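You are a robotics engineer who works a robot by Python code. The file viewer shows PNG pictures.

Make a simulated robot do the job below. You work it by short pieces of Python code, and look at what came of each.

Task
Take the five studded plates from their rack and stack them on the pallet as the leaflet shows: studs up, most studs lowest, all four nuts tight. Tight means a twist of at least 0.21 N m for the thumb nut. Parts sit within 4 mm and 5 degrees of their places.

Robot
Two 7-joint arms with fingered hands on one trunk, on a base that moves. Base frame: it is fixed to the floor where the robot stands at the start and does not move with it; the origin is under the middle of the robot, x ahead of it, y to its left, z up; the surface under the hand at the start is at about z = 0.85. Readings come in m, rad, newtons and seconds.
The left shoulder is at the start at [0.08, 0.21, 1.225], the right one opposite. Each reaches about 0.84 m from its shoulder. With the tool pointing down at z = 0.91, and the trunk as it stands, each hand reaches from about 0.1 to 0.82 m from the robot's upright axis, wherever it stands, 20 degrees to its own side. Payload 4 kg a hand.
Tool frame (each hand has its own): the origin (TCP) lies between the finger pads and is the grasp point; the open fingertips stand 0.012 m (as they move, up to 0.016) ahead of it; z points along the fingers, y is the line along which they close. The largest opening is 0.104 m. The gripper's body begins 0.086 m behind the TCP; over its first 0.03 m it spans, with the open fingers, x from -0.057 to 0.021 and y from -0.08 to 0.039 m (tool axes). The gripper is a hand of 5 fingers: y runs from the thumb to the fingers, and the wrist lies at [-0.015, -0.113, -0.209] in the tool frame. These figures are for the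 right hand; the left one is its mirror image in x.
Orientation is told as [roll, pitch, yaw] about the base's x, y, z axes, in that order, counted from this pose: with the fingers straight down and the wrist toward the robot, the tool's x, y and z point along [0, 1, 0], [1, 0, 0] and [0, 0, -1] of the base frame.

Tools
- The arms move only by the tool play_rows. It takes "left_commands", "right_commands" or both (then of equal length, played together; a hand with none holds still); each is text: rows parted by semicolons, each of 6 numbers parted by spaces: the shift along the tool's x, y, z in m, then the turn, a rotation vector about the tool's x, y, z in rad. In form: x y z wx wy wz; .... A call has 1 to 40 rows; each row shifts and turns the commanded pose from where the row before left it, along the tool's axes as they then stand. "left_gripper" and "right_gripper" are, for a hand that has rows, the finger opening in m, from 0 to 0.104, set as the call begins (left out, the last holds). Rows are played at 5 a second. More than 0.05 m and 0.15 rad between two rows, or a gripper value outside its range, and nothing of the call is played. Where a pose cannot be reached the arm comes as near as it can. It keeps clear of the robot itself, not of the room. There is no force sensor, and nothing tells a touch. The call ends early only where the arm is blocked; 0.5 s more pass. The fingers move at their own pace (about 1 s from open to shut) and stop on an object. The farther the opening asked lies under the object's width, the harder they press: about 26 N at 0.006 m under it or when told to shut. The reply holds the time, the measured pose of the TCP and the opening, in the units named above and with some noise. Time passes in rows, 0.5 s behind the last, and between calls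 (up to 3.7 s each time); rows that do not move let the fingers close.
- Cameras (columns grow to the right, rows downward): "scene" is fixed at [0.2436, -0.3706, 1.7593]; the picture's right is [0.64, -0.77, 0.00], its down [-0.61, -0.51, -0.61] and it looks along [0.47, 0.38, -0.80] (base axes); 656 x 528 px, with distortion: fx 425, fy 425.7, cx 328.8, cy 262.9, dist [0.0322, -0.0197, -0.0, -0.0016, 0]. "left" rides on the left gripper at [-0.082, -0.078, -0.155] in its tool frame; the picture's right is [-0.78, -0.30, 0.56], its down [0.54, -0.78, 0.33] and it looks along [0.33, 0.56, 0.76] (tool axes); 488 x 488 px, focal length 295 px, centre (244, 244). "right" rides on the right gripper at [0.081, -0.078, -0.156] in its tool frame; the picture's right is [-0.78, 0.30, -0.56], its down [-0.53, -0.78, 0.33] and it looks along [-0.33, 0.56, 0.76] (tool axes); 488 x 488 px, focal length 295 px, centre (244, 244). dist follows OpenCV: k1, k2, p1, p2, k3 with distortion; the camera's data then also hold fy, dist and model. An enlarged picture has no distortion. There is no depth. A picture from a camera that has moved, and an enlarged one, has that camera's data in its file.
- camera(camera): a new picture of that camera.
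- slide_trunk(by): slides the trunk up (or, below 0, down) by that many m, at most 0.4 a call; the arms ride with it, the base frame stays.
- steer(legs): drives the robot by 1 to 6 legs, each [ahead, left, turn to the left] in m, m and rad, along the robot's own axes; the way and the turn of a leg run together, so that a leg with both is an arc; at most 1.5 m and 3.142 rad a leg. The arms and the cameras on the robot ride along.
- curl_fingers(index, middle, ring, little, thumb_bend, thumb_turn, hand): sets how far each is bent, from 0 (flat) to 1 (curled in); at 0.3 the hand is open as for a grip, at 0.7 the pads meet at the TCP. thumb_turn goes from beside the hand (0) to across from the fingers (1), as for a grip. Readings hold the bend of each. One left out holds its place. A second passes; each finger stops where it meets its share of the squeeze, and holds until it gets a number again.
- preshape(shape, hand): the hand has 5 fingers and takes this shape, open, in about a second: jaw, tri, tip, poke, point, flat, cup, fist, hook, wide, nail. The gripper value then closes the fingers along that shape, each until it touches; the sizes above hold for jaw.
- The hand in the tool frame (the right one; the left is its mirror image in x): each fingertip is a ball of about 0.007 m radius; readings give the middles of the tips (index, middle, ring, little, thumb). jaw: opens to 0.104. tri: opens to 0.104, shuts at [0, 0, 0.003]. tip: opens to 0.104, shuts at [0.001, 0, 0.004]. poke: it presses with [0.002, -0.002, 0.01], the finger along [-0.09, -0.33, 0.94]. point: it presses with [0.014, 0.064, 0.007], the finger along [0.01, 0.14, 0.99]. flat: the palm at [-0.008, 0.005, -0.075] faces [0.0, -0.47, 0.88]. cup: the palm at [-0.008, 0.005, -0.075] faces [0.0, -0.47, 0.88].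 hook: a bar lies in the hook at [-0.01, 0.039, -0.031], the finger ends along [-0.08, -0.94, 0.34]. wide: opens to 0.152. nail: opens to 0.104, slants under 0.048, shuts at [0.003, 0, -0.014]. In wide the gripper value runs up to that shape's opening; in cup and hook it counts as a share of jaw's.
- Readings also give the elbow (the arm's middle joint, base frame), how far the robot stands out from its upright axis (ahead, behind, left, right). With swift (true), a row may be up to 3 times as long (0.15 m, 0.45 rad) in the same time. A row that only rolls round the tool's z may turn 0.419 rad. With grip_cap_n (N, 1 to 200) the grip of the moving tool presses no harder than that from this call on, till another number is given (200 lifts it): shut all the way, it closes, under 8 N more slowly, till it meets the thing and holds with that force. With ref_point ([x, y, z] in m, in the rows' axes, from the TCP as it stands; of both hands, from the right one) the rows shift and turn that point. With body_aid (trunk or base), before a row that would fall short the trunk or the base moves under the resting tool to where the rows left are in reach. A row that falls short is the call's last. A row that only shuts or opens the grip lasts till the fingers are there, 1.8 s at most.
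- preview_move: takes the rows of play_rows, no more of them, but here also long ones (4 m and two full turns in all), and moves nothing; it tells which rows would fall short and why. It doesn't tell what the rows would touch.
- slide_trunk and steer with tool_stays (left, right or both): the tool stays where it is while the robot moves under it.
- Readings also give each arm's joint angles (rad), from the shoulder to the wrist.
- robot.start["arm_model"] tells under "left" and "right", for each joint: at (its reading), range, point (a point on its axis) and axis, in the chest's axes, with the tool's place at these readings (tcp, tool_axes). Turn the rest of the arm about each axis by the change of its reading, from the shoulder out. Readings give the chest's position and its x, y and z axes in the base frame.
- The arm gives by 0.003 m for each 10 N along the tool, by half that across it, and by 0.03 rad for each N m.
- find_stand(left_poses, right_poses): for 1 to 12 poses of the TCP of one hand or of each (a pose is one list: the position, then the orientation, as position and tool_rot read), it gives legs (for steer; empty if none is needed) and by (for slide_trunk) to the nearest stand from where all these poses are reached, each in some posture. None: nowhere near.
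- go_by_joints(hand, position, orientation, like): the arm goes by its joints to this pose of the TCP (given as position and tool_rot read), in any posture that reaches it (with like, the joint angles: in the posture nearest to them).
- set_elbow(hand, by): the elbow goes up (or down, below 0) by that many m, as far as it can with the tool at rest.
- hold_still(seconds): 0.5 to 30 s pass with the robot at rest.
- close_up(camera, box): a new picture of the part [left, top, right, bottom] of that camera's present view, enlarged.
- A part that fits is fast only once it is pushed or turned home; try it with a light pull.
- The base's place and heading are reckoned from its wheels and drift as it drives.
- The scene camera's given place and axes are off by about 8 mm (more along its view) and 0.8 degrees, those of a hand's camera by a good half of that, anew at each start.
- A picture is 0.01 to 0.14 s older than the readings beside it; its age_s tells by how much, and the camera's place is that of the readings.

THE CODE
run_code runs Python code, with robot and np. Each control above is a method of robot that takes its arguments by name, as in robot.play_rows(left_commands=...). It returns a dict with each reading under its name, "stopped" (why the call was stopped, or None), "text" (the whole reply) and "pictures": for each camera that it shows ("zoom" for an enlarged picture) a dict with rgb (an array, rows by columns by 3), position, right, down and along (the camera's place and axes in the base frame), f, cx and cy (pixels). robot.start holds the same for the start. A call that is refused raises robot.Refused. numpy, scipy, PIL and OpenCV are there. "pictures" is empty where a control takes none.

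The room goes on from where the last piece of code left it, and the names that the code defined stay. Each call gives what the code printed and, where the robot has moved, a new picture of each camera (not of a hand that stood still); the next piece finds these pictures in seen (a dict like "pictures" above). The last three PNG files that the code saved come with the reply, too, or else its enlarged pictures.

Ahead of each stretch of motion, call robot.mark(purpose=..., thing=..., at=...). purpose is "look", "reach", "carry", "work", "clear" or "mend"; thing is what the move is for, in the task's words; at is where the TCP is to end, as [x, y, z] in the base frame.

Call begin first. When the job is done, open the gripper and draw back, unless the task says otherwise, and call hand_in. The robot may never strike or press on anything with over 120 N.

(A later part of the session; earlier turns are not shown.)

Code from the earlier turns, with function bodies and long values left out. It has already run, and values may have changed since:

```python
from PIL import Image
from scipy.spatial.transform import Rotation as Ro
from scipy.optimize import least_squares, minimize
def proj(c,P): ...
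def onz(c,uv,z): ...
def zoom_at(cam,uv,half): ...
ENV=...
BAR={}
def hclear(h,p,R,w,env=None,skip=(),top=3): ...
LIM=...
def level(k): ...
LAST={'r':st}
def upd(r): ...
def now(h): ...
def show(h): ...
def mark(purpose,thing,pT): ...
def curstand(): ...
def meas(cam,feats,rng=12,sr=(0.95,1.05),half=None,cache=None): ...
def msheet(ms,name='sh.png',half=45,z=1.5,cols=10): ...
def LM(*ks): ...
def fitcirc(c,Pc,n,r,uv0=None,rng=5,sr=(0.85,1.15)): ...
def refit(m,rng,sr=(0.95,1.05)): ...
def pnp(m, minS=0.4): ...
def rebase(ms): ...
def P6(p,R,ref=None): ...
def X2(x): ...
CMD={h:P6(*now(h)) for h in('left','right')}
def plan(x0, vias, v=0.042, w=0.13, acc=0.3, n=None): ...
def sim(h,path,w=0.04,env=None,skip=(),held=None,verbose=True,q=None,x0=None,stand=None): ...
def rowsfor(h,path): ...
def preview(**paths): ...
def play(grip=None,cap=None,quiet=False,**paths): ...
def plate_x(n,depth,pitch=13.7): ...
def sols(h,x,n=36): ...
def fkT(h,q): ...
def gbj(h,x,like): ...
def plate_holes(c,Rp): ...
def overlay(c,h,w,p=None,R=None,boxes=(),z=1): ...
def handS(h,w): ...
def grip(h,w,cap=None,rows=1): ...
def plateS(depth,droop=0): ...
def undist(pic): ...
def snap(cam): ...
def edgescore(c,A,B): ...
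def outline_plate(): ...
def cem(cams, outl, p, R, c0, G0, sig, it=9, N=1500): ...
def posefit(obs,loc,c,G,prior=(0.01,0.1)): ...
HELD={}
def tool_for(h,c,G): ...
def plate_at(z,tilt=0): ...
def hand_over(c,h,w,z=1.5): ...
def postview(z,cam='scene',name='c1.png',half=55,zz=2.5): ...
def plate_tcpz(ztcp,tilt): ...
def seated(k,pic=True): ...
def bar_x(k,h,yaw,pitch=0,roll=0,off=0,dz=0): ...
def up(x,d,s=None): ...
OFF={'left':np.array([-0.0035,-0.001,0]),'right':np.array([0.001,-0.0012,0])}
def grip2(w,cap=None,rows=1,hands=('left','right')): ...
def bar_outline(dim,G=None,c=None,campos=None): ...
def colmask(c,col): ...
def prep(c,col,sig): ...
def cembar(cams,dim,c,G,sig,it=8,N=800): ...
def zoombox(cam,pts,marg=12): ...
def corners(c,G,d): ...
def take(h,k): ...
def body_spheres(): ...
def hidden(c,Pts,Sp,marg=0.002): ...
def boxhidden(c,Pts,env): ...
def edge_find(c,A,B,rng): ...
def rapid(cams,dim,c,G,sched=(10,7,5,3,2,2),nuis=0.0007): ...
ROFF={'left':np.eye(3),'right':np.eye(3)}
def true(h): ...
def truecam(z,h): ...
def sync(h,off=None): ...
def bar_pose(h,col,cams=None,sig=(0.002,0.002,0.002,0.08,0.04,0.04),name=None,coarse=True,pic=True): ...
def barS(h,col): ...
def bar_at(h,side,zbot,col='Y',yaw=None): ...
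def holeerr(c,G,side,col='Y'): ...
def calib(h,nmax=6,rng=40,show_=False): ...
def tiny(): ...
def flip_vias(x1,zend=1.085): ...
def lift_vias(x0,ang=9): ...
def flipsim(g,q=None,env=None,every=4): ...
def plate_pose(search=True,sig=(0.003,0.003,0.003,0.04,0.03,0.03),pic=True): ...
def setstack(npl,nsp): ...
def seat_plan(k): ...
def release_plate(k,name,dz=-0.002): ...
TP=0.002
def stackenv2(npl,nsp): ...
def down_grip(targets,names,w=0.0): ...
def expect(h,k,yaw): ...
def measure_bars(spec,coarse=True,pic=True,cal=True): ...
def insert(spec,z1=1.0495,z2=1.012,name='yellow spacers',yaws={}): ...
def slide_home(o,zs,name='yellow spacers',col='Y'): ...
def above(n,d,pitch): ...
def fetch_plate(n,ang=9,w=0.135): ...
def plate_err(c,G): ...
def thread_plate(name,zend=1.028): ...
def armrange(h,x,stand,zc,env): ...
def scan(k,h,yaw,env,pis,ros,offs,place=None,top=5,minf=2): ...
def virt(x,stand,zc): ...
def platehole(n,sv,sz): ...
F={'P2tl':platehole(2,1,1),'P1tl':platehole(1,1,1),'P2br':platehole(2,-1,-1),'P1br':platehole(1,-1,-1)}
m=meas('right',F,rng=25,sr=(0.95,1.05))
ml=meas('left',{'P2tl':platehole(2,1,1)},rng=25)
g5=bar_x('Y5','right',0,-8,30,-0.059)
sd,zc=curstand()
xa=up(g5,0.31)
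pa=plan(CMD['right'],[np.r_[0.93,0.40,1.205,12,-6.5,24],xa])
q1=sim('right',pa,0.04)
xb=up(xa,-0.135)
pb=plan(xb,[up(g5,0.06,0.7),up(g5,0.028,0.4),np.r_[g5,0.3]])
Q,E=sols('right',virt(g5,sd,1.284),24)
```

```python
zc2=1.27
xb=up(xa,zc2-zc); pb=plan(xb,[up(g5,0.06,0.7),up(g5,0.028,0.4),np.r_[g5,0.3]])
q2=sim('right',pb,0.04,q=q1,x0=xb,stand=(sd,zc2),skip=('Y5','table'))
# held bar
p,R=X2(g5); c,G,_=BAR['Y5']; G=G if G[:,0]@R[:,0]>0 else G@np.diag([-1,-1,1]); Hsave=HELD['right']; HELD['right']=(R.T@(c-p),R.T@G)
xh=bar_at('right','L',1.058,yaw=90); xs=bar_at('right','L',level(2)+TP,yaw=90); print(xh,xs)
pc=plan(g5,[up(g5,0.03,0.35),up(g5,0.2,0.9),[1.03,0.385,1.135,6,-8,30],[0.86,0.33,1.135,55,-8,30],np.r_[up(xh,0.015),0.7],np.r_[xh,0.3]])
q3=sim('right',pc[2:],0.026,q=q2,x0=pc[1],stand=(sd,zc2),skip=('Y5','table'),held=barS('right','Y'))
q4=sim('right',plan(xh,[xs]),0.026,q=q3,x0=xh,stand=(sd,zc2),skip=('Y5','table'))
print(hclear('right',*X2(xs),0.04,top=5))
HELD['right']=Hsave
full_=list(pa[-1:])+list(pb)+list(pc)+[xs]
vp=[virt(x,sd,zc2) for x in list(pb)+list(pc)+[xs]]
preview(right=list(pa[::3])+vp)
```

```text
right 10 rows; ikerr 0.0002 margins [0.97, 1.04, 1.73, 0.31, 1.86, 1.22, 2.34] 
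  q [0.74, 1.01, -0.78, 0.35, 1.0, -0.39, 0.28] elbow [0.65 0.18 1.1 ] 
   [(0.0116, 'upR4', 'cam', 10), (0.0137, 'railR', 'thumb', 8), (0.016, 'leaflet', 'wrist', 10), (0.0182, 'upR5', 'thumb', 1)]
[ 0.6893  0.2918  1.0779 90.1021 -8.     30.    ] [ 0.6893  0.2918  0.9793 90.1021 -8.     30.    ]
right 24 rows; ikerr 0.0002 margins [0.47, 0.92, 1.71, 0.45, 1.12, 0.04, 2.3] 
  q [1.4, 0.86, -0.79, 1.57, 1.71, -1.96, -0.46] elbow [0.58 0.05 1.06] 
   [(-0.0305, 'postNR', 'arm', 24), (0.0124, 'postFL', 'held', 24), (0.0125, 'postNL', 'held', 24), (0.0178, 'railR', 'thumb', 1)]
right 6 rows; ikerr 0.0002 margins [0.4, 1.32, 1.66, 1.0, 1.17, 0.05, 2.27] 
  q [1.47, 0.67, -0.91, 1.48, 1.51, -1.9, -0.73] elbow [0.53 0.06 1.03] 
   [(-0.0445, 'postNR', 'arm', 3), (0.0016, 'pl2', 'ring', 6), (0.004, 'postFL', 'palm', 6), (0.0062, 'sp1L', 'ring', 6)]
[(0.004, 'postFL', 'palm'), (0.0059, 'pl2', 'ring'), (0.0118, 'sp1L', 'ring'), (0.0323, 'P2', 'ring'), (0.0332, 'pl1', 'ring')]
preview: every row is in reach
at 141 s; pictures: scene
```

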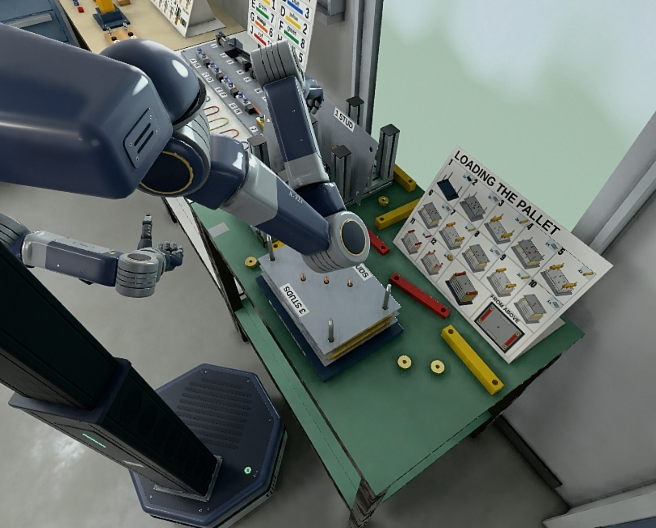

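```python
g4=bar_x('Y4','right',87,10,-15,0); print(g4,hclear('right',*X2(g4),0.04,skip=('Y4','table')))
for z_ in(1.27,1.3,1.33,1.36,1.39,1.42):
    print(z_,'\n hover',armrange('right',xh,sd,z_,ENV),'\n seat',armrange('right',xs,sd,z_,ENV),'\n g4',armrange('right',g4,sd,z_,ENV))
for z_ in (1.285,1.36,1.42):
    Q,E=sols('right',virt(xs,sd,z_),24); print(z_)
    for q,e in zip(Q,E): print(q.round(2),(e+[0,0,z_-zc]).round(3))
```

```text
[  0.9751   0.3017   0.8684  87.      10.     -15.    ] [(0.0125, 'N2', 'index'), (0.013, 'leaflet', 'wrist'), (0.0473, 'Y5', 'little')]
1.27 
 hover (0.396, 0.29, (-0.0167, 'postNR'), (0.1926, 'postFR')) 
 seat (0.416, 0.36, (-0.029, 'postNR'), (0.1237, 'postFR')) 
 g4 (0.554, 0.63, (0.0052, 'postFL'), (0.0468, 'leaflet'))
1.3 
 hover (0.399, 0.29, (0.0042, 'postNR'), (0.1926, 'postFR')) 
 seat (0.426, 0.34, (-0.0189, 'postNR'), (0.1237, 'postFR')) 
 g4 (0.564, 0.54, (0.0253, 'postFL'), (0.0468, 'leaflet'))
1.33 
 hover (0.405, 0.32, (0.0009, 'postNR'), (0.1926, 'postFR')) 
 seat (0.439, 0.34, (-0.0013, 'postNR'), (0.1237, 'postFR')) 
 g4 (0.576, 0.42, (0.0468, 'leaflet'), (0.0468, 'leaflet'))
1.36 
 hover (0.413, 0.36, (0.0248, 'postNR'), (0.1926, 'postFR')) 
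 seat (0.453, 0.37, (0.0221, 'postNR'), (0.1237, 'postFR')) 
 g4 (0.589, 0.24, (0.0468, 'leaflet'), (0.0468, 'leaflet'))
1.39 
 hover (0.423, 0.35, (0.0516, 'postNR'), (0.1926, 'postFR')) 
 seat (0.468, 0.37, (0.0471, 'postNR'), (0.1237, 'postFR')) 
 g4 None
1.42 
 hover (0.435, 0.34, (0.0786, 'postNR'), (0.1926, 'postFR')) 
 seat (0.485, 0.37, (0.0716, 'postNR'), (0.1237, 'postFR')) 
 g4 None
1.285
[ 1.37  1.75 -2.41  1.46 -0.03  1.01  1.65] [0.643 0.012 1.354]
[ 1.49  1.62 -2.2   1.46 -0.33  1.05  1.85] [ 0.624 -0.021  1.313]
[ 1.57  1.47 -2.    1.46 -0.61  1.12  2.03] [ 0.604 -0.041  1.264]
[ 1.63  1.31 -1.82  1.46 -0.86  1.24  2.17] [ 0.584 -0.047  1.212]
[ 1.66  1.14 -1.63  1.46 -1.08  1.38  2.27] [ 0.566 -0.039  1.16 ]
[ 1.65  0.96 -1.43  1.46 -1.28  1.55  2.34] [ 0.549 -0.016  1.112]
[ 1.6   0.8  -1.2   1.46 -1.47  1.72  2.37] [0.536 0.019 1.07 ]
[ 1.47  0.64 -0.91  1.46 -1.67  1.89  2.37] [0.528 0.064 1.038]
[0.25 1.62 2.19 1.46 1.63 1.86 0.89] [0.655 0.35  1.311]
[0.37 1.75 2.4  1.46 1.44 1.68 0.9 ] [0.667 0.315 1.353]
[ 1.49  1.62 -2.2   1.46  2.81 -1.05 -1.29] [ 0.624 -0.021  1.313]
[ 1.57  1.47 -2.    1.46  2.53 -1.12 -1.11] [ 0.604 -0.041  1.264]
[ 1.63  1.31 -1.82  1.46  2.29 -1.24 -0.97] [ 0.584 -0.047  1.212]
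[ 1.66  1.14 -1.63  1.46  2.06 -1.38 -0.87] [ 0.566 -0.039  1.16 ]
[ 1.65  0.96 -1.43  1.46  1.86 -1.55 -0.81] [ 0.549 -0.016  1.112]
[ 1.6   0.8  -1.2   1.46  1.67 -1.72 -0.77] [0.536 0.019 1.07 ]
[ 1.47  0.64 -0.91  1.46  1.47 -1.89 -0.77] [0.528 0.064 1.038]
[ 0.25  1.62  2.19  1.46 -1.51 -1.86 -2.25] [0.655 0.35  1.311]
[ 0.37  1.75  2.4   1.46 -1.71 -1.68 -2.25] [0.667 0.315 1.353]
[-1.48 -1.14  1.51  1.46 -1.08  1.38  2.27] [ 0.566 -0.039  1.16 ]
[-1.49 -0.96  1.71  1.46 -1.28  1.55  2.34] [ 0.549 -0.016  1.112]
[-1.54 -0.8   1.94  1.46 -1.47  1.72  2.37] [0.536 0.019 1.07 ]
[-1.67 -0.64  2.23  1.46 -1.67  1.89  2.37] [0.528 0.064 1.038]
[-1.48 -1.14  1.51  1.46  2.06 -1.38 -0.87] [ 0.566 -0.039  1.16 ]
[-1.49 -0.96  1.71  1.46  1.86 -1.55 -0.81] [ 0.549 -0.016  1.112]
[-1.54 -0.8   1.94  1.46  1.67 -1.72 -0.77] [0.536 0.019 1.07 ]
[-1.67 -0.64  2.23  1.46  1.47 -1.89 -0.77] [0.528 0.064 1.038]
1.36
[ 1.28  1.58 -2.54  1.3   0.05  0.98  1.5 ] [0.665 0.033 1.38 ]
[ 1.4   1.48 -2.34  1.3  -0.27  0.99  1.69] [0.643 0.    1.347]
[ 1.5   1.36 -2.15  1.3  -0.56  1.06  1.86] [ 0.619 -0.022  1.307]
[ 1.57  1.22 -1.96  1.3  -0.83  1.16  1.99] [ 0.593 -0.03   1.263]
[ 1.62  1.06 -1.77  1.3  -1.07  1.29  2.09] [ 0.568 -0.026  1.218]
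[ 1.64  0.91 -1.57  1.3  -1.3   1.44  2.15] [ 0.545 -0.008  1.175]
[ 1.62  0.75 -1.35  1.3  -1.51  1.59  2.18] [0.527 0.022 1.137]
[ 1.53  0.6  -1.07  1.3  -1.71  1.75  2.17] [0.513 0.061 1.107]
[ 1.33  0.48 -0.69  1.3  -1.93  1.91  2.13] [0.505 0.108 1.086]
[0.2  1.27 2.03 1.3  2.   1.95 0.94] [0.636 0.36  1.28 ]
[0.28 1.41 2.22 1.3  1.78 1.8  0.89] [0.658 0.342 1.323]
[0.39 1.52 2.41 1.3  1.57 1.64 0.87] [0.677 0.312 1.36 ]
[ 1.5   1.36 -2.15  1.3   2.58 -1.06 -1.29] [ 0.619 -0.022  1.307]
[ 1.57  1.22 -1.96  1.3   2.31 -1.16 -1.15] [ 0.593 -0.03   1.263]
[ 1.62  1.06 -1.77  1.3   2.07 -1.29 -1.05] [ 0.568 -0.026  1.218]
[ 1.64  0.91 -1.57  1.3   1.85 -1.44 -0.99] [ 0.545 -0.008  1.175]
[ 1.62  0.75 -1.35  1.3   1.64 -1.59 -0.97] [0.527 0.022 1.137]
[ 1.53  0.6  -1.07  1.3   1.43 -1.75 -0.97] [0.513 0.061 1.107]
[ 1.33  0.48 -0.69  1.3   1.21 -1.91 -1.01] [0.505 0.108 1.086]
[ 0.2   1.27  2.03  1.3  -1.14 -1.95 -2.2 ] [0.636 0.36  1.28 ]
[ 0.28  1.41  2.22  1.3  -1.37 -1.8  -2.26] [0.658 0.342 1.323]
[ 0.39  1.52  2.41  1.3  -1.58 -1.64 -2.27] [0.677 0.312 1.36 ]
[-1.52 -1.06  1.37  1.3  -1.07  1.29  2.09] [ 0.568 -0.026  1.218]
[-1.5  -0.91  1.57  1.3  -1.3   1.44  2.15] [ 0.545 -0.008  1.175]
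[-1.52 -0.75  1.79  1.3  -1.51  1.59  2.18] [0.527 0.022 1.137]
[-1.61 -0.6   2.07  1.3  -1.71  1.75  2.17] [0.513 0.061 1.107]
[-1.81 -0.48  2.45  1.3  -1.93  1.91  2.13] [0.505 0.108 1.086]
[-1.52 -1.06  1.37  1.3   2.07 -1.29 -1.05] [ 0.568 -0.026  1.218]
[-1.5  -0.91  1.57  1.3   1.85 -1.44 -0.99] [ 0.545 -0.008  1.175]
[-1.52 -0.75  1.79  1.3   1.64 -1.59 -0.97] [0.527 0.022 1.137]
[-1.61 -0.6   2.07  1.3   1.43 -1.75 -0.97] [0.513 0.061 1.107]
[-1.81 -0.48  2.45  1.3   1.21 -1.91 -1.01] [0.505 0.108 1.086]
1.42
[ 1.32  1.35 -2.43  1.13 -0.2   0.99  1.56] [0.654 0.022 1.368]
[ 1.42  1.24 -2.23  1.13 -0.5   1.04  1.71] [0.629 0.    1.335]
[ 1.5   1.13 -2.04  1.13 -0.78  1.12  1.84] [ 0.602 -0.01   1.299]
[ 1.56  1.   -1.85  1.13 -1.04  1.24  1.93] [ 0.575 -0.008  1.261]
[ 1.59  0.86 -1.64  1.13 -1.28  1.36  1.99] [0.55  0.006 1.225]
[ 1.58  0.72 -1.42  1.13 -1.5   1.5   2.02] [0.528 0.031 1.192]
[ 1.52  0.58 -1.14  1.13 -1.72  1.64  2.01] [0.511 0.065 1.165]
[ 1.36  0.47 -0.78  1.13 -1.95  1.78  1.97] [0.501 0.106 1.146]
[ 1.07  0.39 -0.3   1.13 -2.19  1.9   1.9 ] [0.498 0.151 1.136]
[ 0.7   0.39  0.26  1.13 -2.45  2.    1.8 ] [0.501 0.197 1.135]
[0.18 0.99 1.83 1.13 2.38 1.98 1.07] [0.602 0.344 1.259]
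[0.24 1.12 2.03 1.13 2.12 1.87 0.98] [0.629 0.342 1.296]
[0.32 1.24 2.22 1.13 1.89 1.74 0.92] [0.654 0.328 1.333]
[0.42 1.34 2.41 1.13 1.66 1.6  0.89] [0.676 0.303 1.366]
[ 1.42  1.24 -2.23  1.13  2.64 -1.04 -1.43] [0.629 0.    1.335]
[ 1.5   1.13 -2.04  1.13  2.36 -1.12 -1.3 ] [ 0.602 -0.01   1.299]
[ 1.56  1.   -1.85  1.13  2.1  -1.24 -1.21] [ 0.575 -0.008  1.261]
[ 1.59  0.86 -1.64  1.13  1.86 -1.36 -1.15] [0.55  0.006 1.225]
[ 1.58  0.72 -1.42  1.13  1.64 -1.5  -1.13] [0.528 0.031 1.192]
[ 1.52  0.58 -1.14  1.13  1.42 -1.64 -1.13] [0.511 0.065 1.165]
[ 1.36  0.47 -0.78  1.13  1.19 -1.78 -1.17] [0.501 0.106 1.146]
[ 1.07  0.39 -0.3   1.13  0.95 -1.9  -1.24] [0.498 0.151 1.136]
[ 0.7   0.39  0.26  1.13  0.69 -2.   -1.34] [0.501 0.197 1.135]
[ 0.18  0.99  1.83  1.13 -0.77 -1.98 -2.07] [0.602 0.344 1.259]
[ 0.24  1.12  2.03  1.13 -1.02 -1.87 -2.17] [0.629 0.342 1.296]
[ 0.32  1.24  2.22  1.13 -1.25 -1.74 -2.23] [0.654 0.328 1.333]
[ 0.42  1.34  2.41  1.13 -1.48 -1.6  -2.25] [0.676 0.303 1.366]
[-1.64 -1.13  1.1   1.13 -0.78  1.12  1.84] [ 0.602 -0.01   1.299]
[-1.58 -1.    1.29  1.13 -1.04  1.24  1.93] [ 0.575 -0.008  1.261]
[-1.55 -0.86  1.5   1.13 -1.28  1.36  1.99] [0.55  0.006 1.225]
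[-1.56 -0.72  1.72  1.13 -1.5   1.5   2.02] [0.528 0.031 1.192]
[-1.62 -0.58  2.    1.13 -1.72  1.64  2.01] [0.511 0.065 1.165]
[-1.78 -0.47  2.36  1.13 -1.95  1.78  1.97] [0.501 0.106 1.146]
[-1.64 -1.13  1.1   1.13  2.36 -1.12 -1.3 ] [ 0.602 -0.01   1.299]
[-1.58 -1.    1.29  1.13  2.1  -1.24 -1.21] [ 0.575 -0.008  1.261]
[-1.55 -0.86  1.5   1.13  1.86 -1.36 -1.15] [0.55  0.006 1.225]
[-1.56 -0.72  1.72  1.13  1.64 -1.5  -1.13] [0.528 0.031 1.192]
[-1.62 -0.58  2.    1.13  1.42 -1.64 -1.13] [0.511 0.065 1.165]
[-1.78 -0.47  2.36  1.13  1.19 -1.78 -1.17] [0.501 0.106 1.146]
at 141 s; pictures: none, as the robot has not moved
```

```python
def trunk(by,hs=('left','right')):
    z0=curstand()[1]; r=upd(robot.slide_trunk(by=float(by)))
    for h in('left','right'): CMD[h]=up(CMD[h],by)
    print('trunk',z0,'->',curstand()[1]); 
    for h in hs: show(h)
    return r
mark('reach','yellow spacer',g5)
play(right=pa)
trunk(1.275-curstand()[1])
print(CMD)
calib('right',show_=True)
```

```text
["right joints allow a turn about the tool's z of: [1.047, -0.873]"]
right t 143.4 [1.0701 0.3931 1.1791] [ 0.01 -8.08 30.  ] w 0.0395 q [0.9, 1.12, -0.8, 0.82, 0.73, -0.81, 0.66] elbow [0.67 0.15 1.28]
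   err mm [ 0.8  2.2 -0.2] deg [ 0.   -0.07 -0.03]
trunk 1.4202 -> 1.2753
left t 145.8 [0.3569 0.4732 0.8612] [-112.57   88.81    0.01] w 0.0776 q [-1.7, -0.02, 0.06, 1.53, -0.84, -1.89, -1.23] elbow [0.09 0.5  0.98]
right t 145.8 [1.0687 0.3903 1.0345] [ 0.01 -8.08 30.  ] w 0.0395 q [0.9, 1.13, -0.83, 0.82, 0.74, -0.81, 0.67] elbow [0.67 0.14 1.14]
{'left': array([   0.3581,    0.4738,    0.8597, -112.5707,   88.8087,   -0.025 ]), 'right': array([ 1.0693,  0.3909,  1.0341, -0.    , -8.    , 30.    ])}
right no landmarks
at 146 s; pictures: scene, right, left
```

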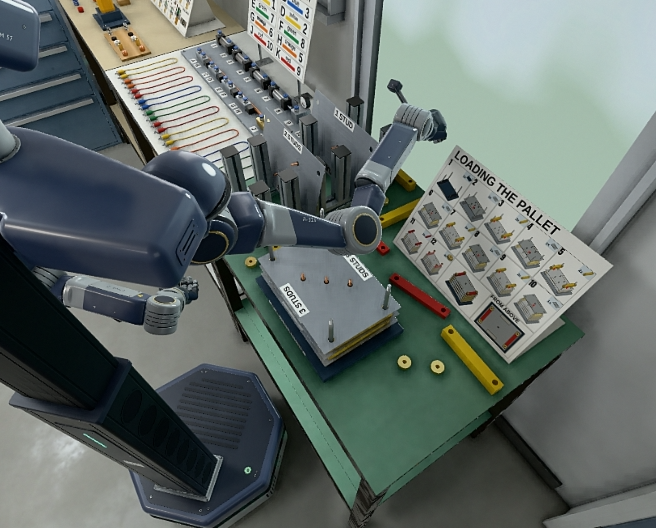

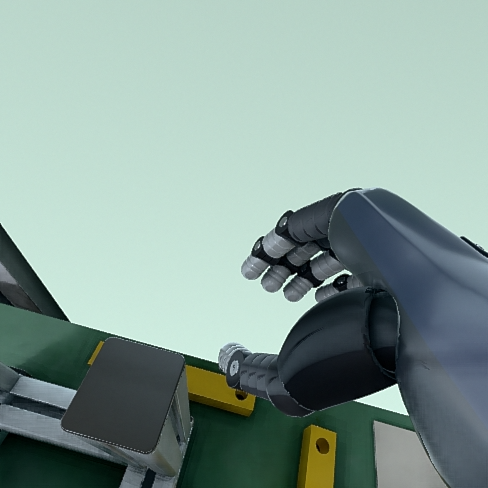

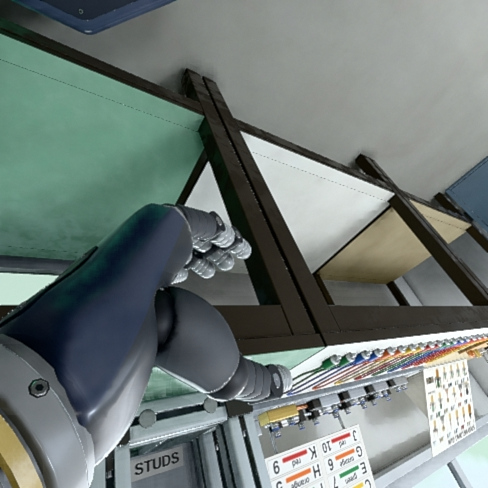

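```python
m=meas('right',LM('Y4b'),rng=40)
for k,o in m.items(): print(k,(o['uv']-proj(o['c'],o['P'])).round(1),o['s'], (onz(o['c'],o['uv'],o['P'][2])-o['P']).round(4))
c=snap('right'); Image.fromarray(overlay(c,'right',0.04,boxes=[ENV[k] for k in('upR5','Y5','Y4','railR','railB')],z=2)).save('c1.png')
```

```text
Y4b [17.3 11.9] 0.6323171262973302 [-0.0009 -0.0027  0.    ]
at 146 s; pictures: c1.png
```

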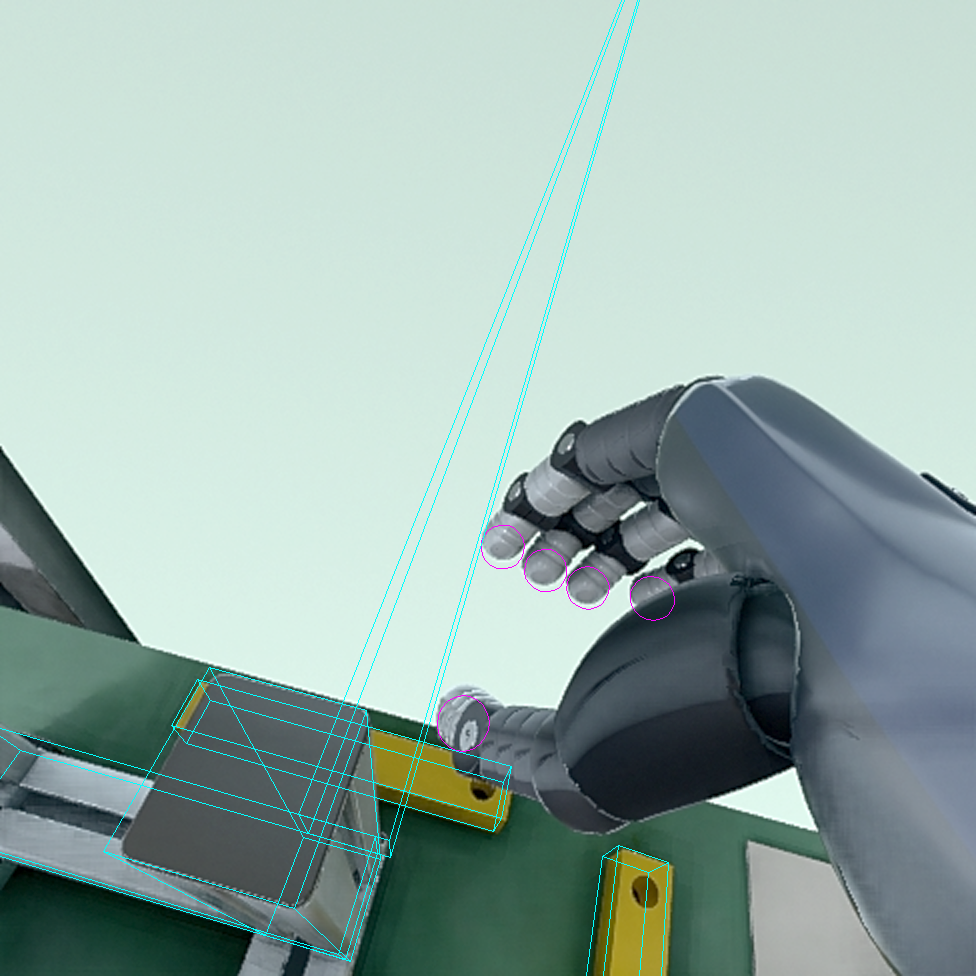

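```python
OFF['right']=np.array([0.0009,0.0027,0]); sync('right')
pb=plan(CMD['right'],[up(g5,0.07,0.7),up(g5,0.028,0.4)])
sim('right',pb,0.04,skip=('Y5','table'))
if preview(right=pb):
    play(right=pb)
m=meas('right',LM('Y4b','Y5a'),rng=40)
for k,o in m.items(): print(k,(o['uv']-proj(o['c'],o['P'])).round(1),o['s'], (onz(o['c'],o['uv'],o['P'][2])-o['P']).round(4))
c=snap('right'); Image.fromarray(overlay(truecam(c,'right'),None,0.04,boxes=[ENV[k] for k in('upR5','Y5','Y4')],z=2)).save('c1.png')
```

```text
right 8 rows; ikerr 0.0002 margins [0.98, 1.04, 1.73, 0.42, 1.97, 1.22, 2.33] 
  q [0.78, 1.01, -0.81, 0.46, 0.9, -0.46, 0.41] elbow [0.65 0.17 1.1 ] 
   [(0.0138, 'railR', 'thumb', 8), (0.0166, 'upR5', 'thumb', 1), (0.0198, 'railB', 'thumb', 8), (0.0202, 'upR4', 'cam', 8)]
preview: every row is in reach
["right joints allow a turn about the tool's z of: [0.873, 0.0]"]
right t 148.5 [1.0707 0.3897 0.8988] [ 0.01 -8.08 30.  ] w 0.0395 q [0.8, 1.0, -0.82, 0.5, 0.89, -0.46, 0.42] elbow [0.65 0.17 1.1 ]
   err mm [ 1.3 -1.2  1.5] deg [ 0.   -0.07 -0.03]
Y4b [18.9 23.8] 0.5747557148048651 [-0.0017 -0.0016  0.    ]
Y5a [-6.7 33.8] 0.06002302551268427 [-0.0041 -0.002   0.    ]
at 149 s; pictures: scene, right, c1.png
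```

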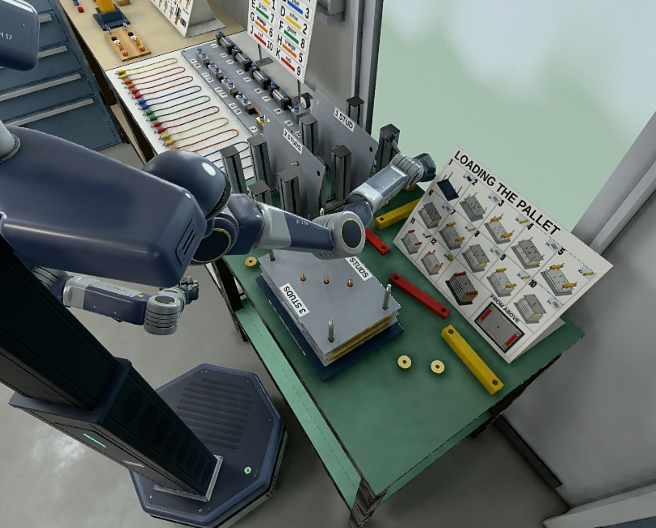

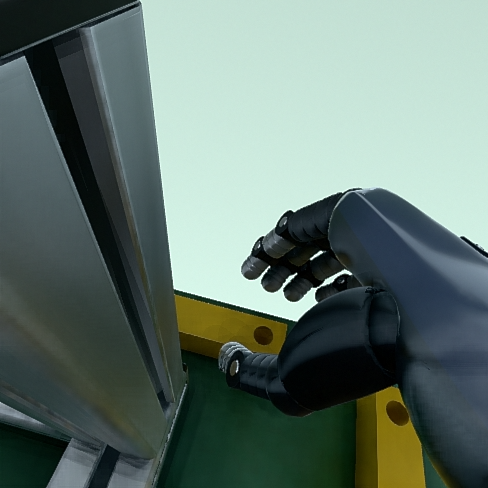

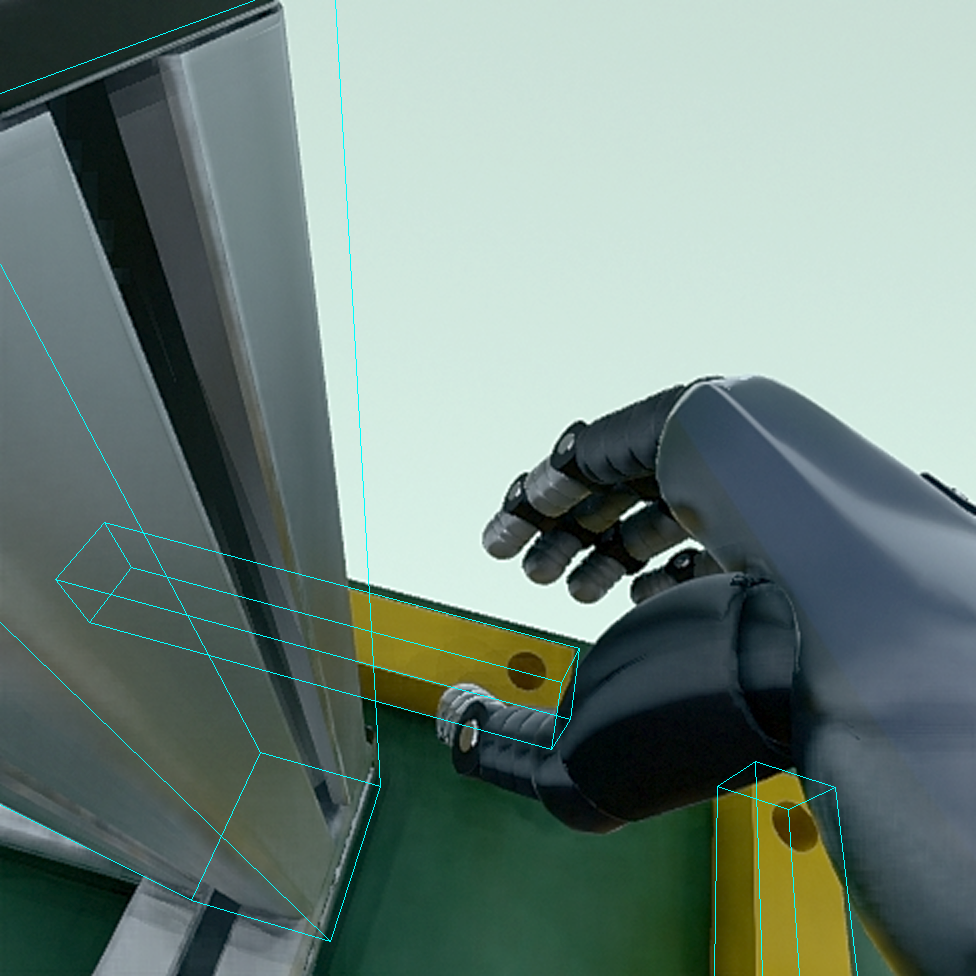

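```python
def calib2(h,feats,rng=40,minS=0.3,show_=False):
    p,R=now(h); m=meas(h,feats,rng=rng); m={k:o for k,o in m.items() if o['s']>minS}
    if not m: print('no good landmarks'); return
    def res(x):
        Rr=Ro.from_rotvec(x[3:]).as_matrix()
        return np.r_[np.concatenate([(proj(o['c'],Rr.T@(o['P']-p-x[:3])+p)-o['uv'])/0.8 for k,o in m.items()]),x[:3]/[0.003,0.003,0.0012],x[3:]/0.003]
    s=least_squares(res,np.zeros(6),x_scale=0.001); e=np.abs(res(s.x)[:-6]).reshape(-1,2).max(1)
    OFF[h]=s.x[:3]; ROFF[h]=Ro.from_rotvec(s.x[3:]).as_matrix()
    print(h,'off',(s.x[:3]*1000).round(1),np.degrees(s.x[3:]).round(2),dict(zip(m,e.round(1).tolist())))
    if show_: msheet([m],half=60)
calib2('right',LM('Y4b','Y5b'),show_=True)
print(true('right')[0],g5)
```

```text
right off [ 1.8  1.3 -0.6] [ 0.01 -0.    0.04] {'Y4b': 0.1, 'Y5b': 0.1}
[1.0725 0.391  0.8982] [ 1.0693  0.3909  0.8693  0.     -8.     30.    ]
at 149 s; pictures: sh.png
```

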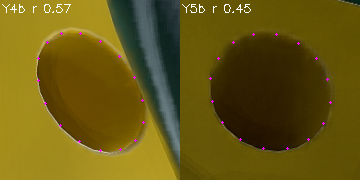

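```python
down_grip({'right':g5},'yellow spacer')
expect('right','Y5',4.5)
c,G=bar_pose('right','Y',cams=('right',),coarse=True)
```

```text
["right joints allow a turn about the tool's z of: [0.0, 0.0]"]
right t 151.0 [1.0671 0.3888 0.8714] [ 0.46 -8.54 29.92] w 0.0188 q [0.76, 0.99, -0.78, 0.39, 0.98, -0.39, 0.29] elbow [0.64 0.18 1.1 ]
   tips [[0.0058, 0.0154, 0.0039], [-0.0107, 0.0152, 0.0042], [-0.0277, 0.0148, 0.0006], [-0.0424, 0.0131, -0.0133], [0.0003, -0.018, 0.0033]]
right bar [1.085  0.4453 0.8463] ypr [ 83.71   7.25 -11.86] in hand [35.5  9.1 50.7] [ -4.56 -37.76   0.09] {'n': [41], 'med': 0.31, 'out': 4, 'sd': [1.67, 1.39, 2.64, 1.09, 3.05, 1.08]} ex [[0.0, -0.0, -0.0]]
at 151 s; pictures: scene, right, bright.png
```

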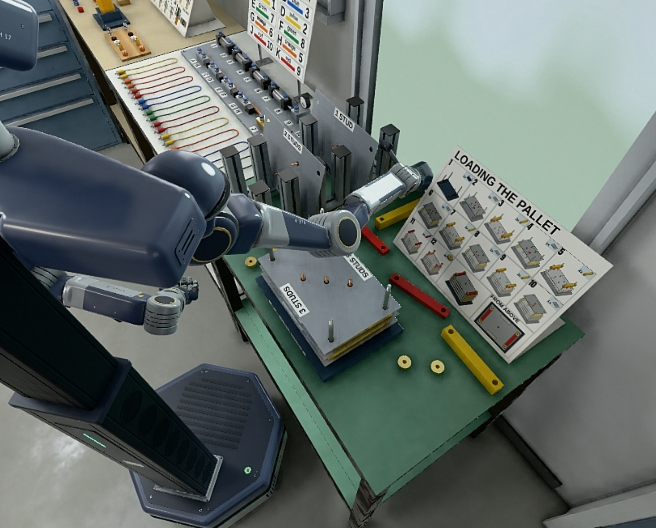

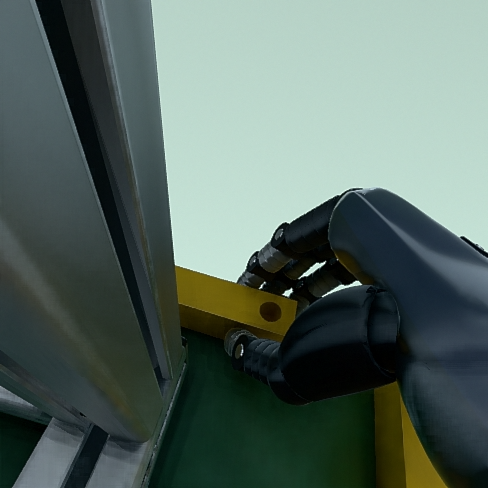

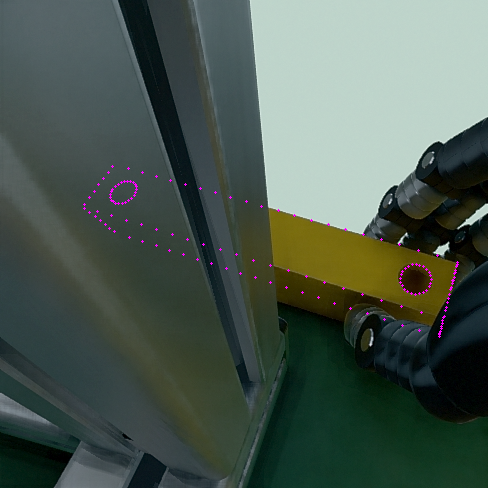

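```python
expect('right','Y5',4.5)
mark('carry','yellow spacer',xh)
trunk(0.07,('right',))
```

```text
trunk 1.2756 -> 1.345
right t 152.4 [1.0676 0.3876 0.9382] [ 0.06 -7.92 29.67] w 0.0149 q [0.76, 0.99, -0.79, 0.39, 0.99, -0.39, 0.29] elbow [0.65 0.18 1.17]
at 152 s; pictures: scene, right, left
```

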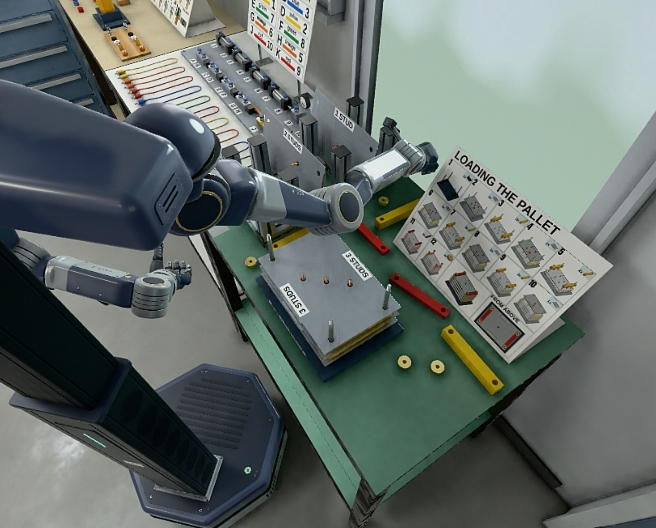

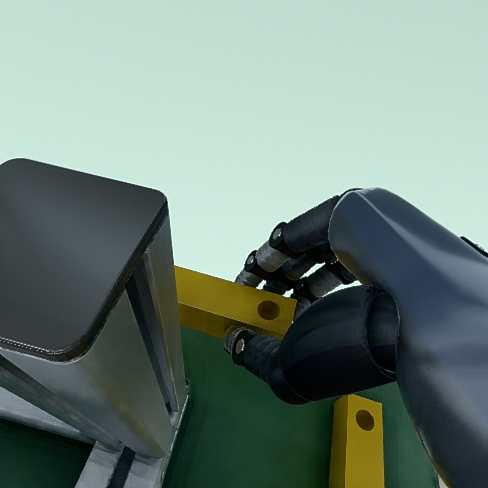

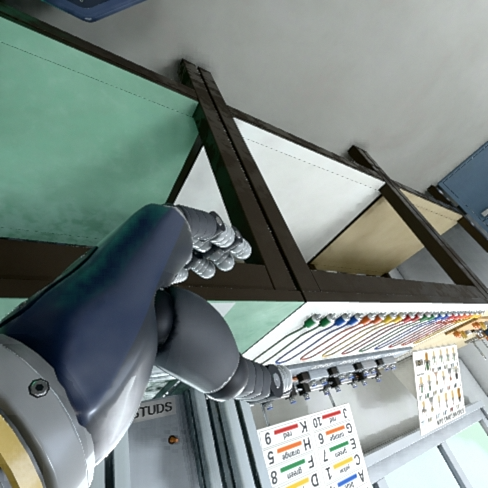

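```python
r=LAST['r']; print(r['right_fingertips'],r['right_bend'])
z=zoom_at('right',(260,305),75); Image.fromarray((255*(z['rgb']/255.)**0.6).astype(np.uint8)).save('c1.png')
z=zoom_at('scene',(410,150),50); Image.fromarray((255*(z['rgb']/255.)**0.7).astype(np.uint8)).save('c2.png')
print(z['rgb'].shape)
```

```text
[[0.0074, 0.0153, 0.0041], [-0.0114, 0.015, 0.003], [-0.028, 0.0146, 0.0001], [-0.0419, 0.0123, -0.0134], [0.0012, -0.018, 0.0029]] [0.63, 0.65, 0.65, 0.69, 0.61, 1.0]
(527, 656, 3)
at 152 s; pictures: c1.png, c2.png
```

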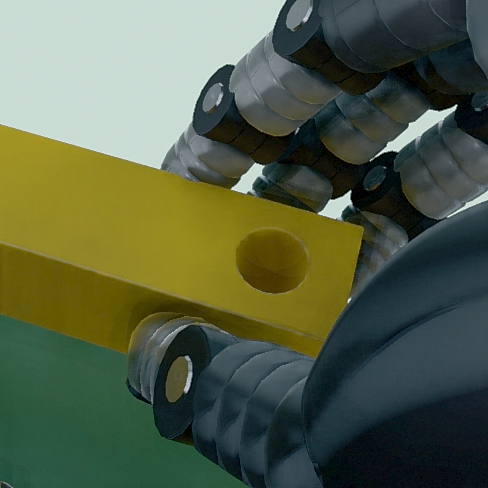

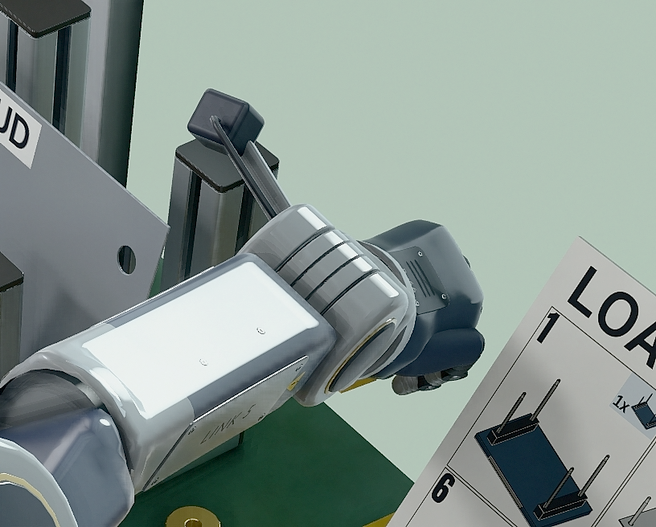

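```python
sync('right'); x0=CMD['right']; xh=bar_at('right','L',1.066,yaw=90); print(xh)
pc=plan(x0,[np.r_[x0[0],x0[1],1.075,x0[3:],0.9],[1.02,0.38,1.14,8,-8,30],[0.85,0.32,1.14,55,-8,30],np.r_[up(xh,0.012),0.7],np.r_[xh,0.3]])
sim('right',pc,0.024,skip=('table',),held=barS('right','Y'))
if preview(right=pc):
    mark('carry','yellow spacer',xh); play(right=pc)
    spec={'right':('L','Y',('right','scene'))}
    o=measure_bars(spec)
```

```text
[  0.6907   0.2942   1.0888  95.6571 -11.0494  29.1523]
right 24 rows; ikerr 0.0002 margins [0.41, 1.05, 1.63, 0.31, 1.17, 0.1, 2.29] 
  q [1.46, 0.77, -0.93, 1.48, 1.65, -1.9, -0.72] elbow [0.55 0.05 1.12] 
   [(0.0202, 'postFL', 'held', 24), (0.0203, 'postNL', 'held', 24), (0.0232, 'upR5', 'held', 6), (0.0256, 'postNR', 'arm', 24)]
preview: every row is in reach
["right joints allow a turn about the tool's z of: [4.014, -1.92]"]
right t 157.5 [0.6868 0.2942 1.089 ] [ 95.73 -11.54  28.95] w 0.0145 q [1.54, 0.82, -1.06, 1.51, 1.74, -1.83, -0.72] elbow [0.55 0.03 1.14]
   err mm [-3.9  0.   0.2] deg [ 0.45 -0.16 -0.17]
left no landmarks
right off [ 1.4 -0.8  0.1] [-0.01 -0.02 -0.01] {'Y4a': 0.0}
right bar [0.63   0.2939 1.0756] ypr [-179.34    7.09   -4.44] in hand [44.2 -1.8 40.3] [  5.88 -36.36   0.  ] {'n': [119, 75], 'med': 0.25, 'out': 2, 'sd': [0.34, 0.48, 0.54, 0.24, 0.28, 0.16]} ex [[-0.3, -0.1, -0.1], [0.0, 0.0, 0.0]]
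L hole bottoms - post tips mm [1.9 2.5 7. ] [ 0.7  4.1 24.2]
at 158 s; pictures: scene, right, bright.png
```

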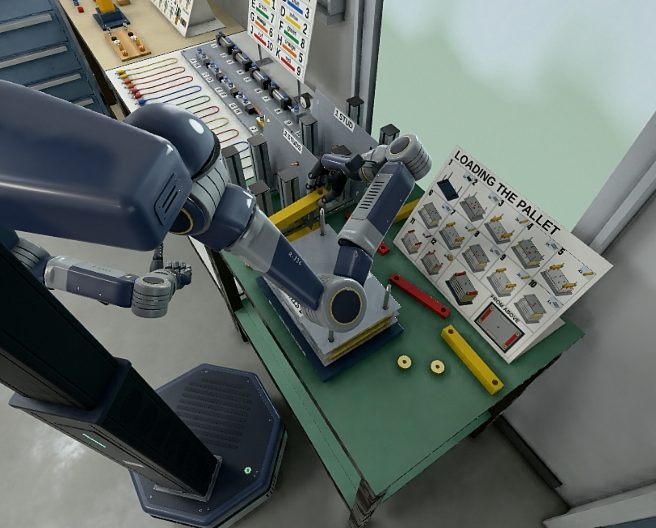

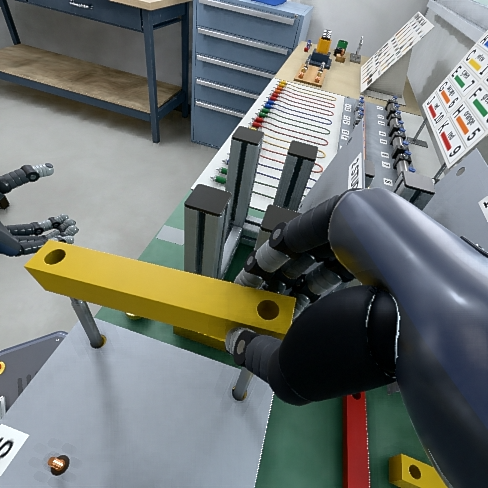

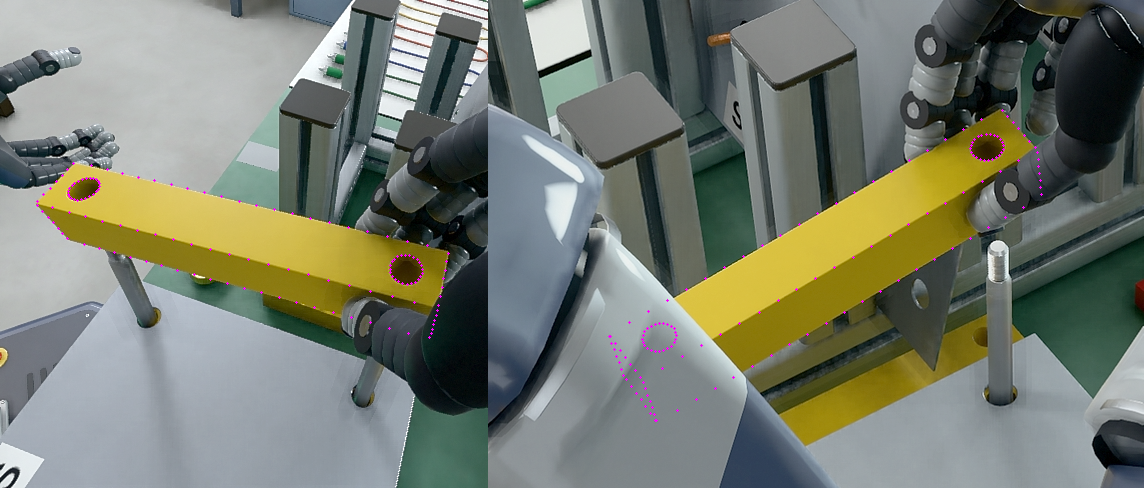

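```python
for z_ in(1.056,1.0495,1.012,0.98,0.97,0.965,level(2)+TP):
    x=bar_at('right','L',z_,yaw=90); print(round(z_,4),x.round(4),hclear('right',*X2(x),0.022),hclear('right',*X2(x),0.04,top=2))
sync('right'); ps=plan(CMD['right'],[np.r_[bar_at('right','L',1.054,yaw=90),0.3]]); sim('right',ps,0.022,held=barS('right','Y'))
pp=plan(ps[-1],[bar_at('right','L',0.965,yaw=90)]); sim('right',list(ps)+list(pp),0.022); preview(right=list(ps)+list(pp))
```

```text
1.056 [ 0.6898  0.291   1.0763 92.2379 -6.8191 36.2853] [(0.0145, 'postFL', 'ring'), (0.0416, 'P2', 'ring'), (0.0907, 'upR1', 'middle')] [(0.0214, 'postFL', 'ring'), (0.0388, 'P2', 'ring')]
1.0495 [ 0.6898  0.291   1.0698 92.2379 -6.8191 36.2853] [(0.0105, 'postFL', 'ring'), (0.0406, 'P2', 'ring'), (0.0875, 'upR1', 'middle')] [(0.0183, 'postFL', 'ring'), (0.0378, 'P2', 'ring')]
1.012 [ 0.6898  0.291   1.0323 92.2379 -6.8191 36.2853] [(0.006, 'postFL', 'middle'), (0.0366, 'P2', 'ring'), (0.051, 'pl2', 'ring')] [(0.0149, 'postFL', 'middle'), (0.0335, 'P2', 'ring')]
0.98 [ 0.6898  0.291   1.0003 92.2379 -6.8191 36.2853] [(0.006, 'postFL', 'middle'), (0.019, 'pl2', 'ring'), (0.0217, 'sp1L', 'ring')] [(0.0149, 'postFL', 'middle'), (0.0214, 'pl2', 'ring')]
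0.97 [ 0.6898  0.291   0.9903 92.2379 -6.8191 36.2853] [(0.006, 'postFL', 'middle'), (0.009, 'pl2', 'ring'), (0.012, 'sp1L', 'ring')] [(0.0122, 'pl2', 'ring'), (0.014, 'postFL', 'palm')]
0.965 [ 0.6898  0.291   0.9853 92.2379 -6.8191 36.2853] [(0.004, 'pl2', 'ring'), (0.006, 'postFL', 'middle'), (0.0074, 'sp1L', 'ring')] [(0.008, 'pl2', 'ring'), (0.0122, 'postFL', 'palm')]
0.9594 [ 0.6898  0.291   0.9797 92.2379 -6.8191 36.2853] [(-0.0016, 'pl2', 'ring'), (0.0026, 'sp1L', 'ring'), (0.006, 'postFL', 'middle')] [(0.0042, 'pl2', 'ring'), (0.0102, 'sp1L', 'ring')]
right 5 rows; ikerr 0.0001 margins [0.34, 1.32, 1.48, 1.08, 1.13, 0.16, 2.28] 
  q [1.48, 0.85, -1.09, 1.39, 1.73, -1.85, -0.67] elbow [0.56 0.03 1.14] 
   [(0.0067, 'postNL', 'held', 1), (0.0085, 'postFL', 'held', 5), (0.0403, 'postNR', 'arm', 1), (0.0412, 'P2', 'ring', 5)]
right 11 rows; ikerr 0.0001 margins [0.34, 1.32, 1.39, 1.08, 1.13, 0.16, 2.1] 
  q [1.49, 0.74, -1.17, 1.22, 1.6, -1.76, -0.9] elbow [0.54 0.04 1.12] 
   [(0.004, 'pl2', 'ring', 11), (0.006, 'postFL', 'middle', 7), (0.0074, 'sp1L', 'ring', 11), (0.0236, 'postNR', 'arm', 11)]
preview: every row is in reach
at 158 s; pictures: scene
```

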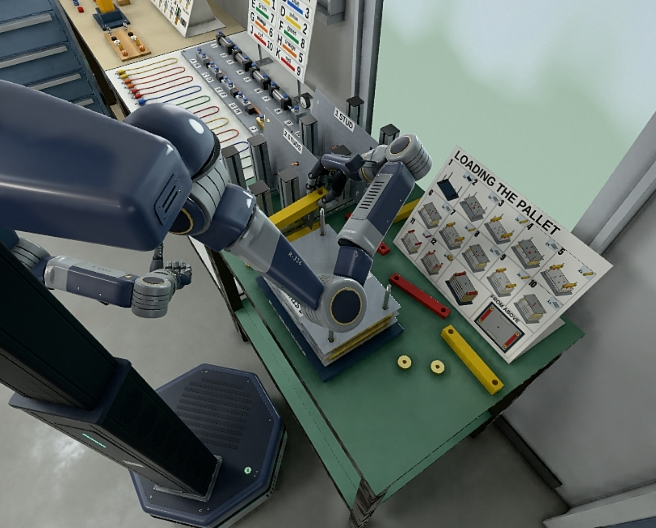

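```python
mark('carry','yellow spacer',ps[-1]); play(right=ps)
calib2('right',LM('Y4a','R1b','R1a','N1'),minS=0.5)
o=measure_bars(spec,coarse=False,cal=False)
```

```text
["right joints allow a turn about the tool's z of: [3.84, -1.222]"]
right t 158.9 [0.6899 0.2922 1.0741] [92.42 -6.78 36.59] w 0.0145 q [1.51, 0.89, -1.16, 1.4, 1.78, -1.81, -0.67] elbow [0.57 0.02 1.15]
   err mm [ 0.1  1.3 -0.2] deg [-0.04  0.3   0.2 ]
no good landmarks
right bar [0.6306 0.291  1.0687] ypr [179.99  -0.05  -0.06] in hand [45.5 -2.7 40.5] [  5.72 -36.6    0.15] {'n': [120, 67], 'med': 0.25, 'out': 9, 'sd': [0.34, 0.46, 0.53, 0.25, 0.25, 0.15]} ex [[0.0, 0.1, 0.1], [-0.0, -0.0, -0.0]]
L hole bottoms - post tips mm [ 0.3 -0.7  8.7] [ 0.2 -0.7  8.5]
at 159 s; pictures: scene, right, bright.png
```

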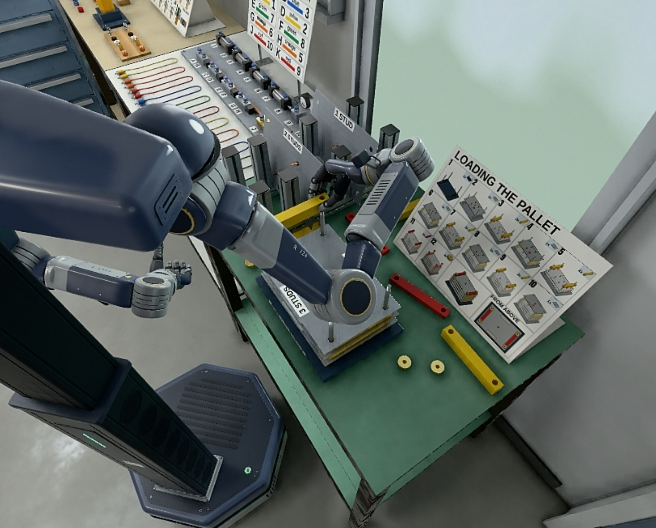

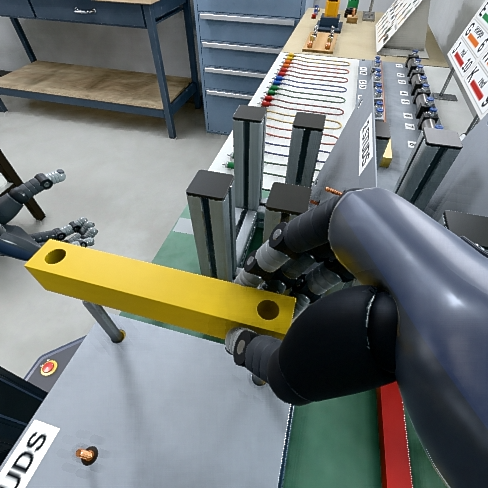

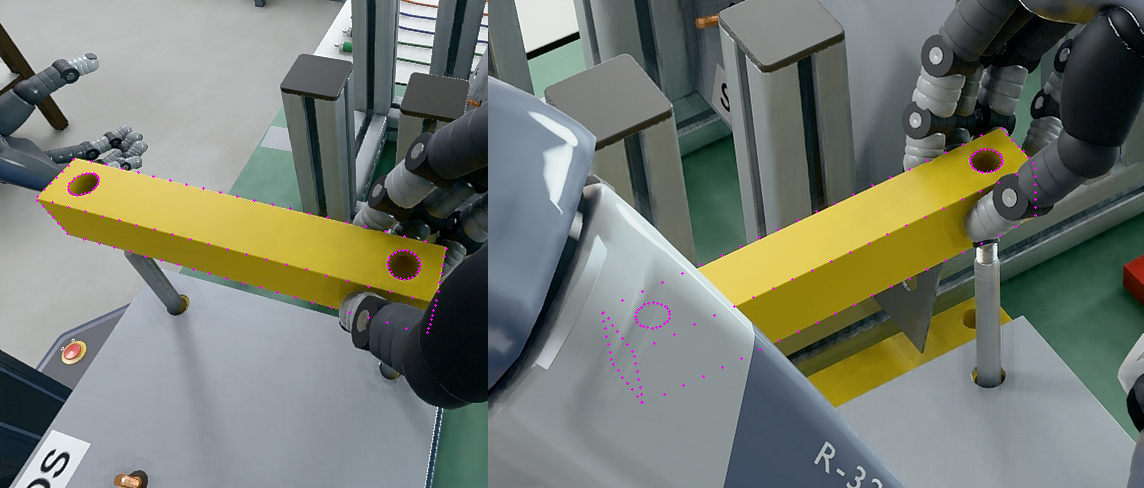

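```python
insert(spec,yaws={'right':90})
o=measure_bars(spec,coarse=False,cal=False)
```

```text
["right joints allow a turn about the tool's z of: [3.84, -1.222]"]
right bar [0.6295 0.2924 1.025 ] ypr [179.36  -0.3    0.75] in hand [44.1 -1.6 41.2] [  6.29 -36.27   1.02] {'n': [96, 53], 'med': 0.25, 'out': 5, 'sd': [0.35, 0.47, 0.57, 0.26, 0.29, 0.17]} ex [[-0.7, 0.4, 0.1], [0.0, -0.0, -0.0]]
L hole bottoms - post tips mm [ -0.9   1.3 -34.7] [ -1.   -0.2 -35.5]
at 161 s; pictures: scene, right, bright.png
```

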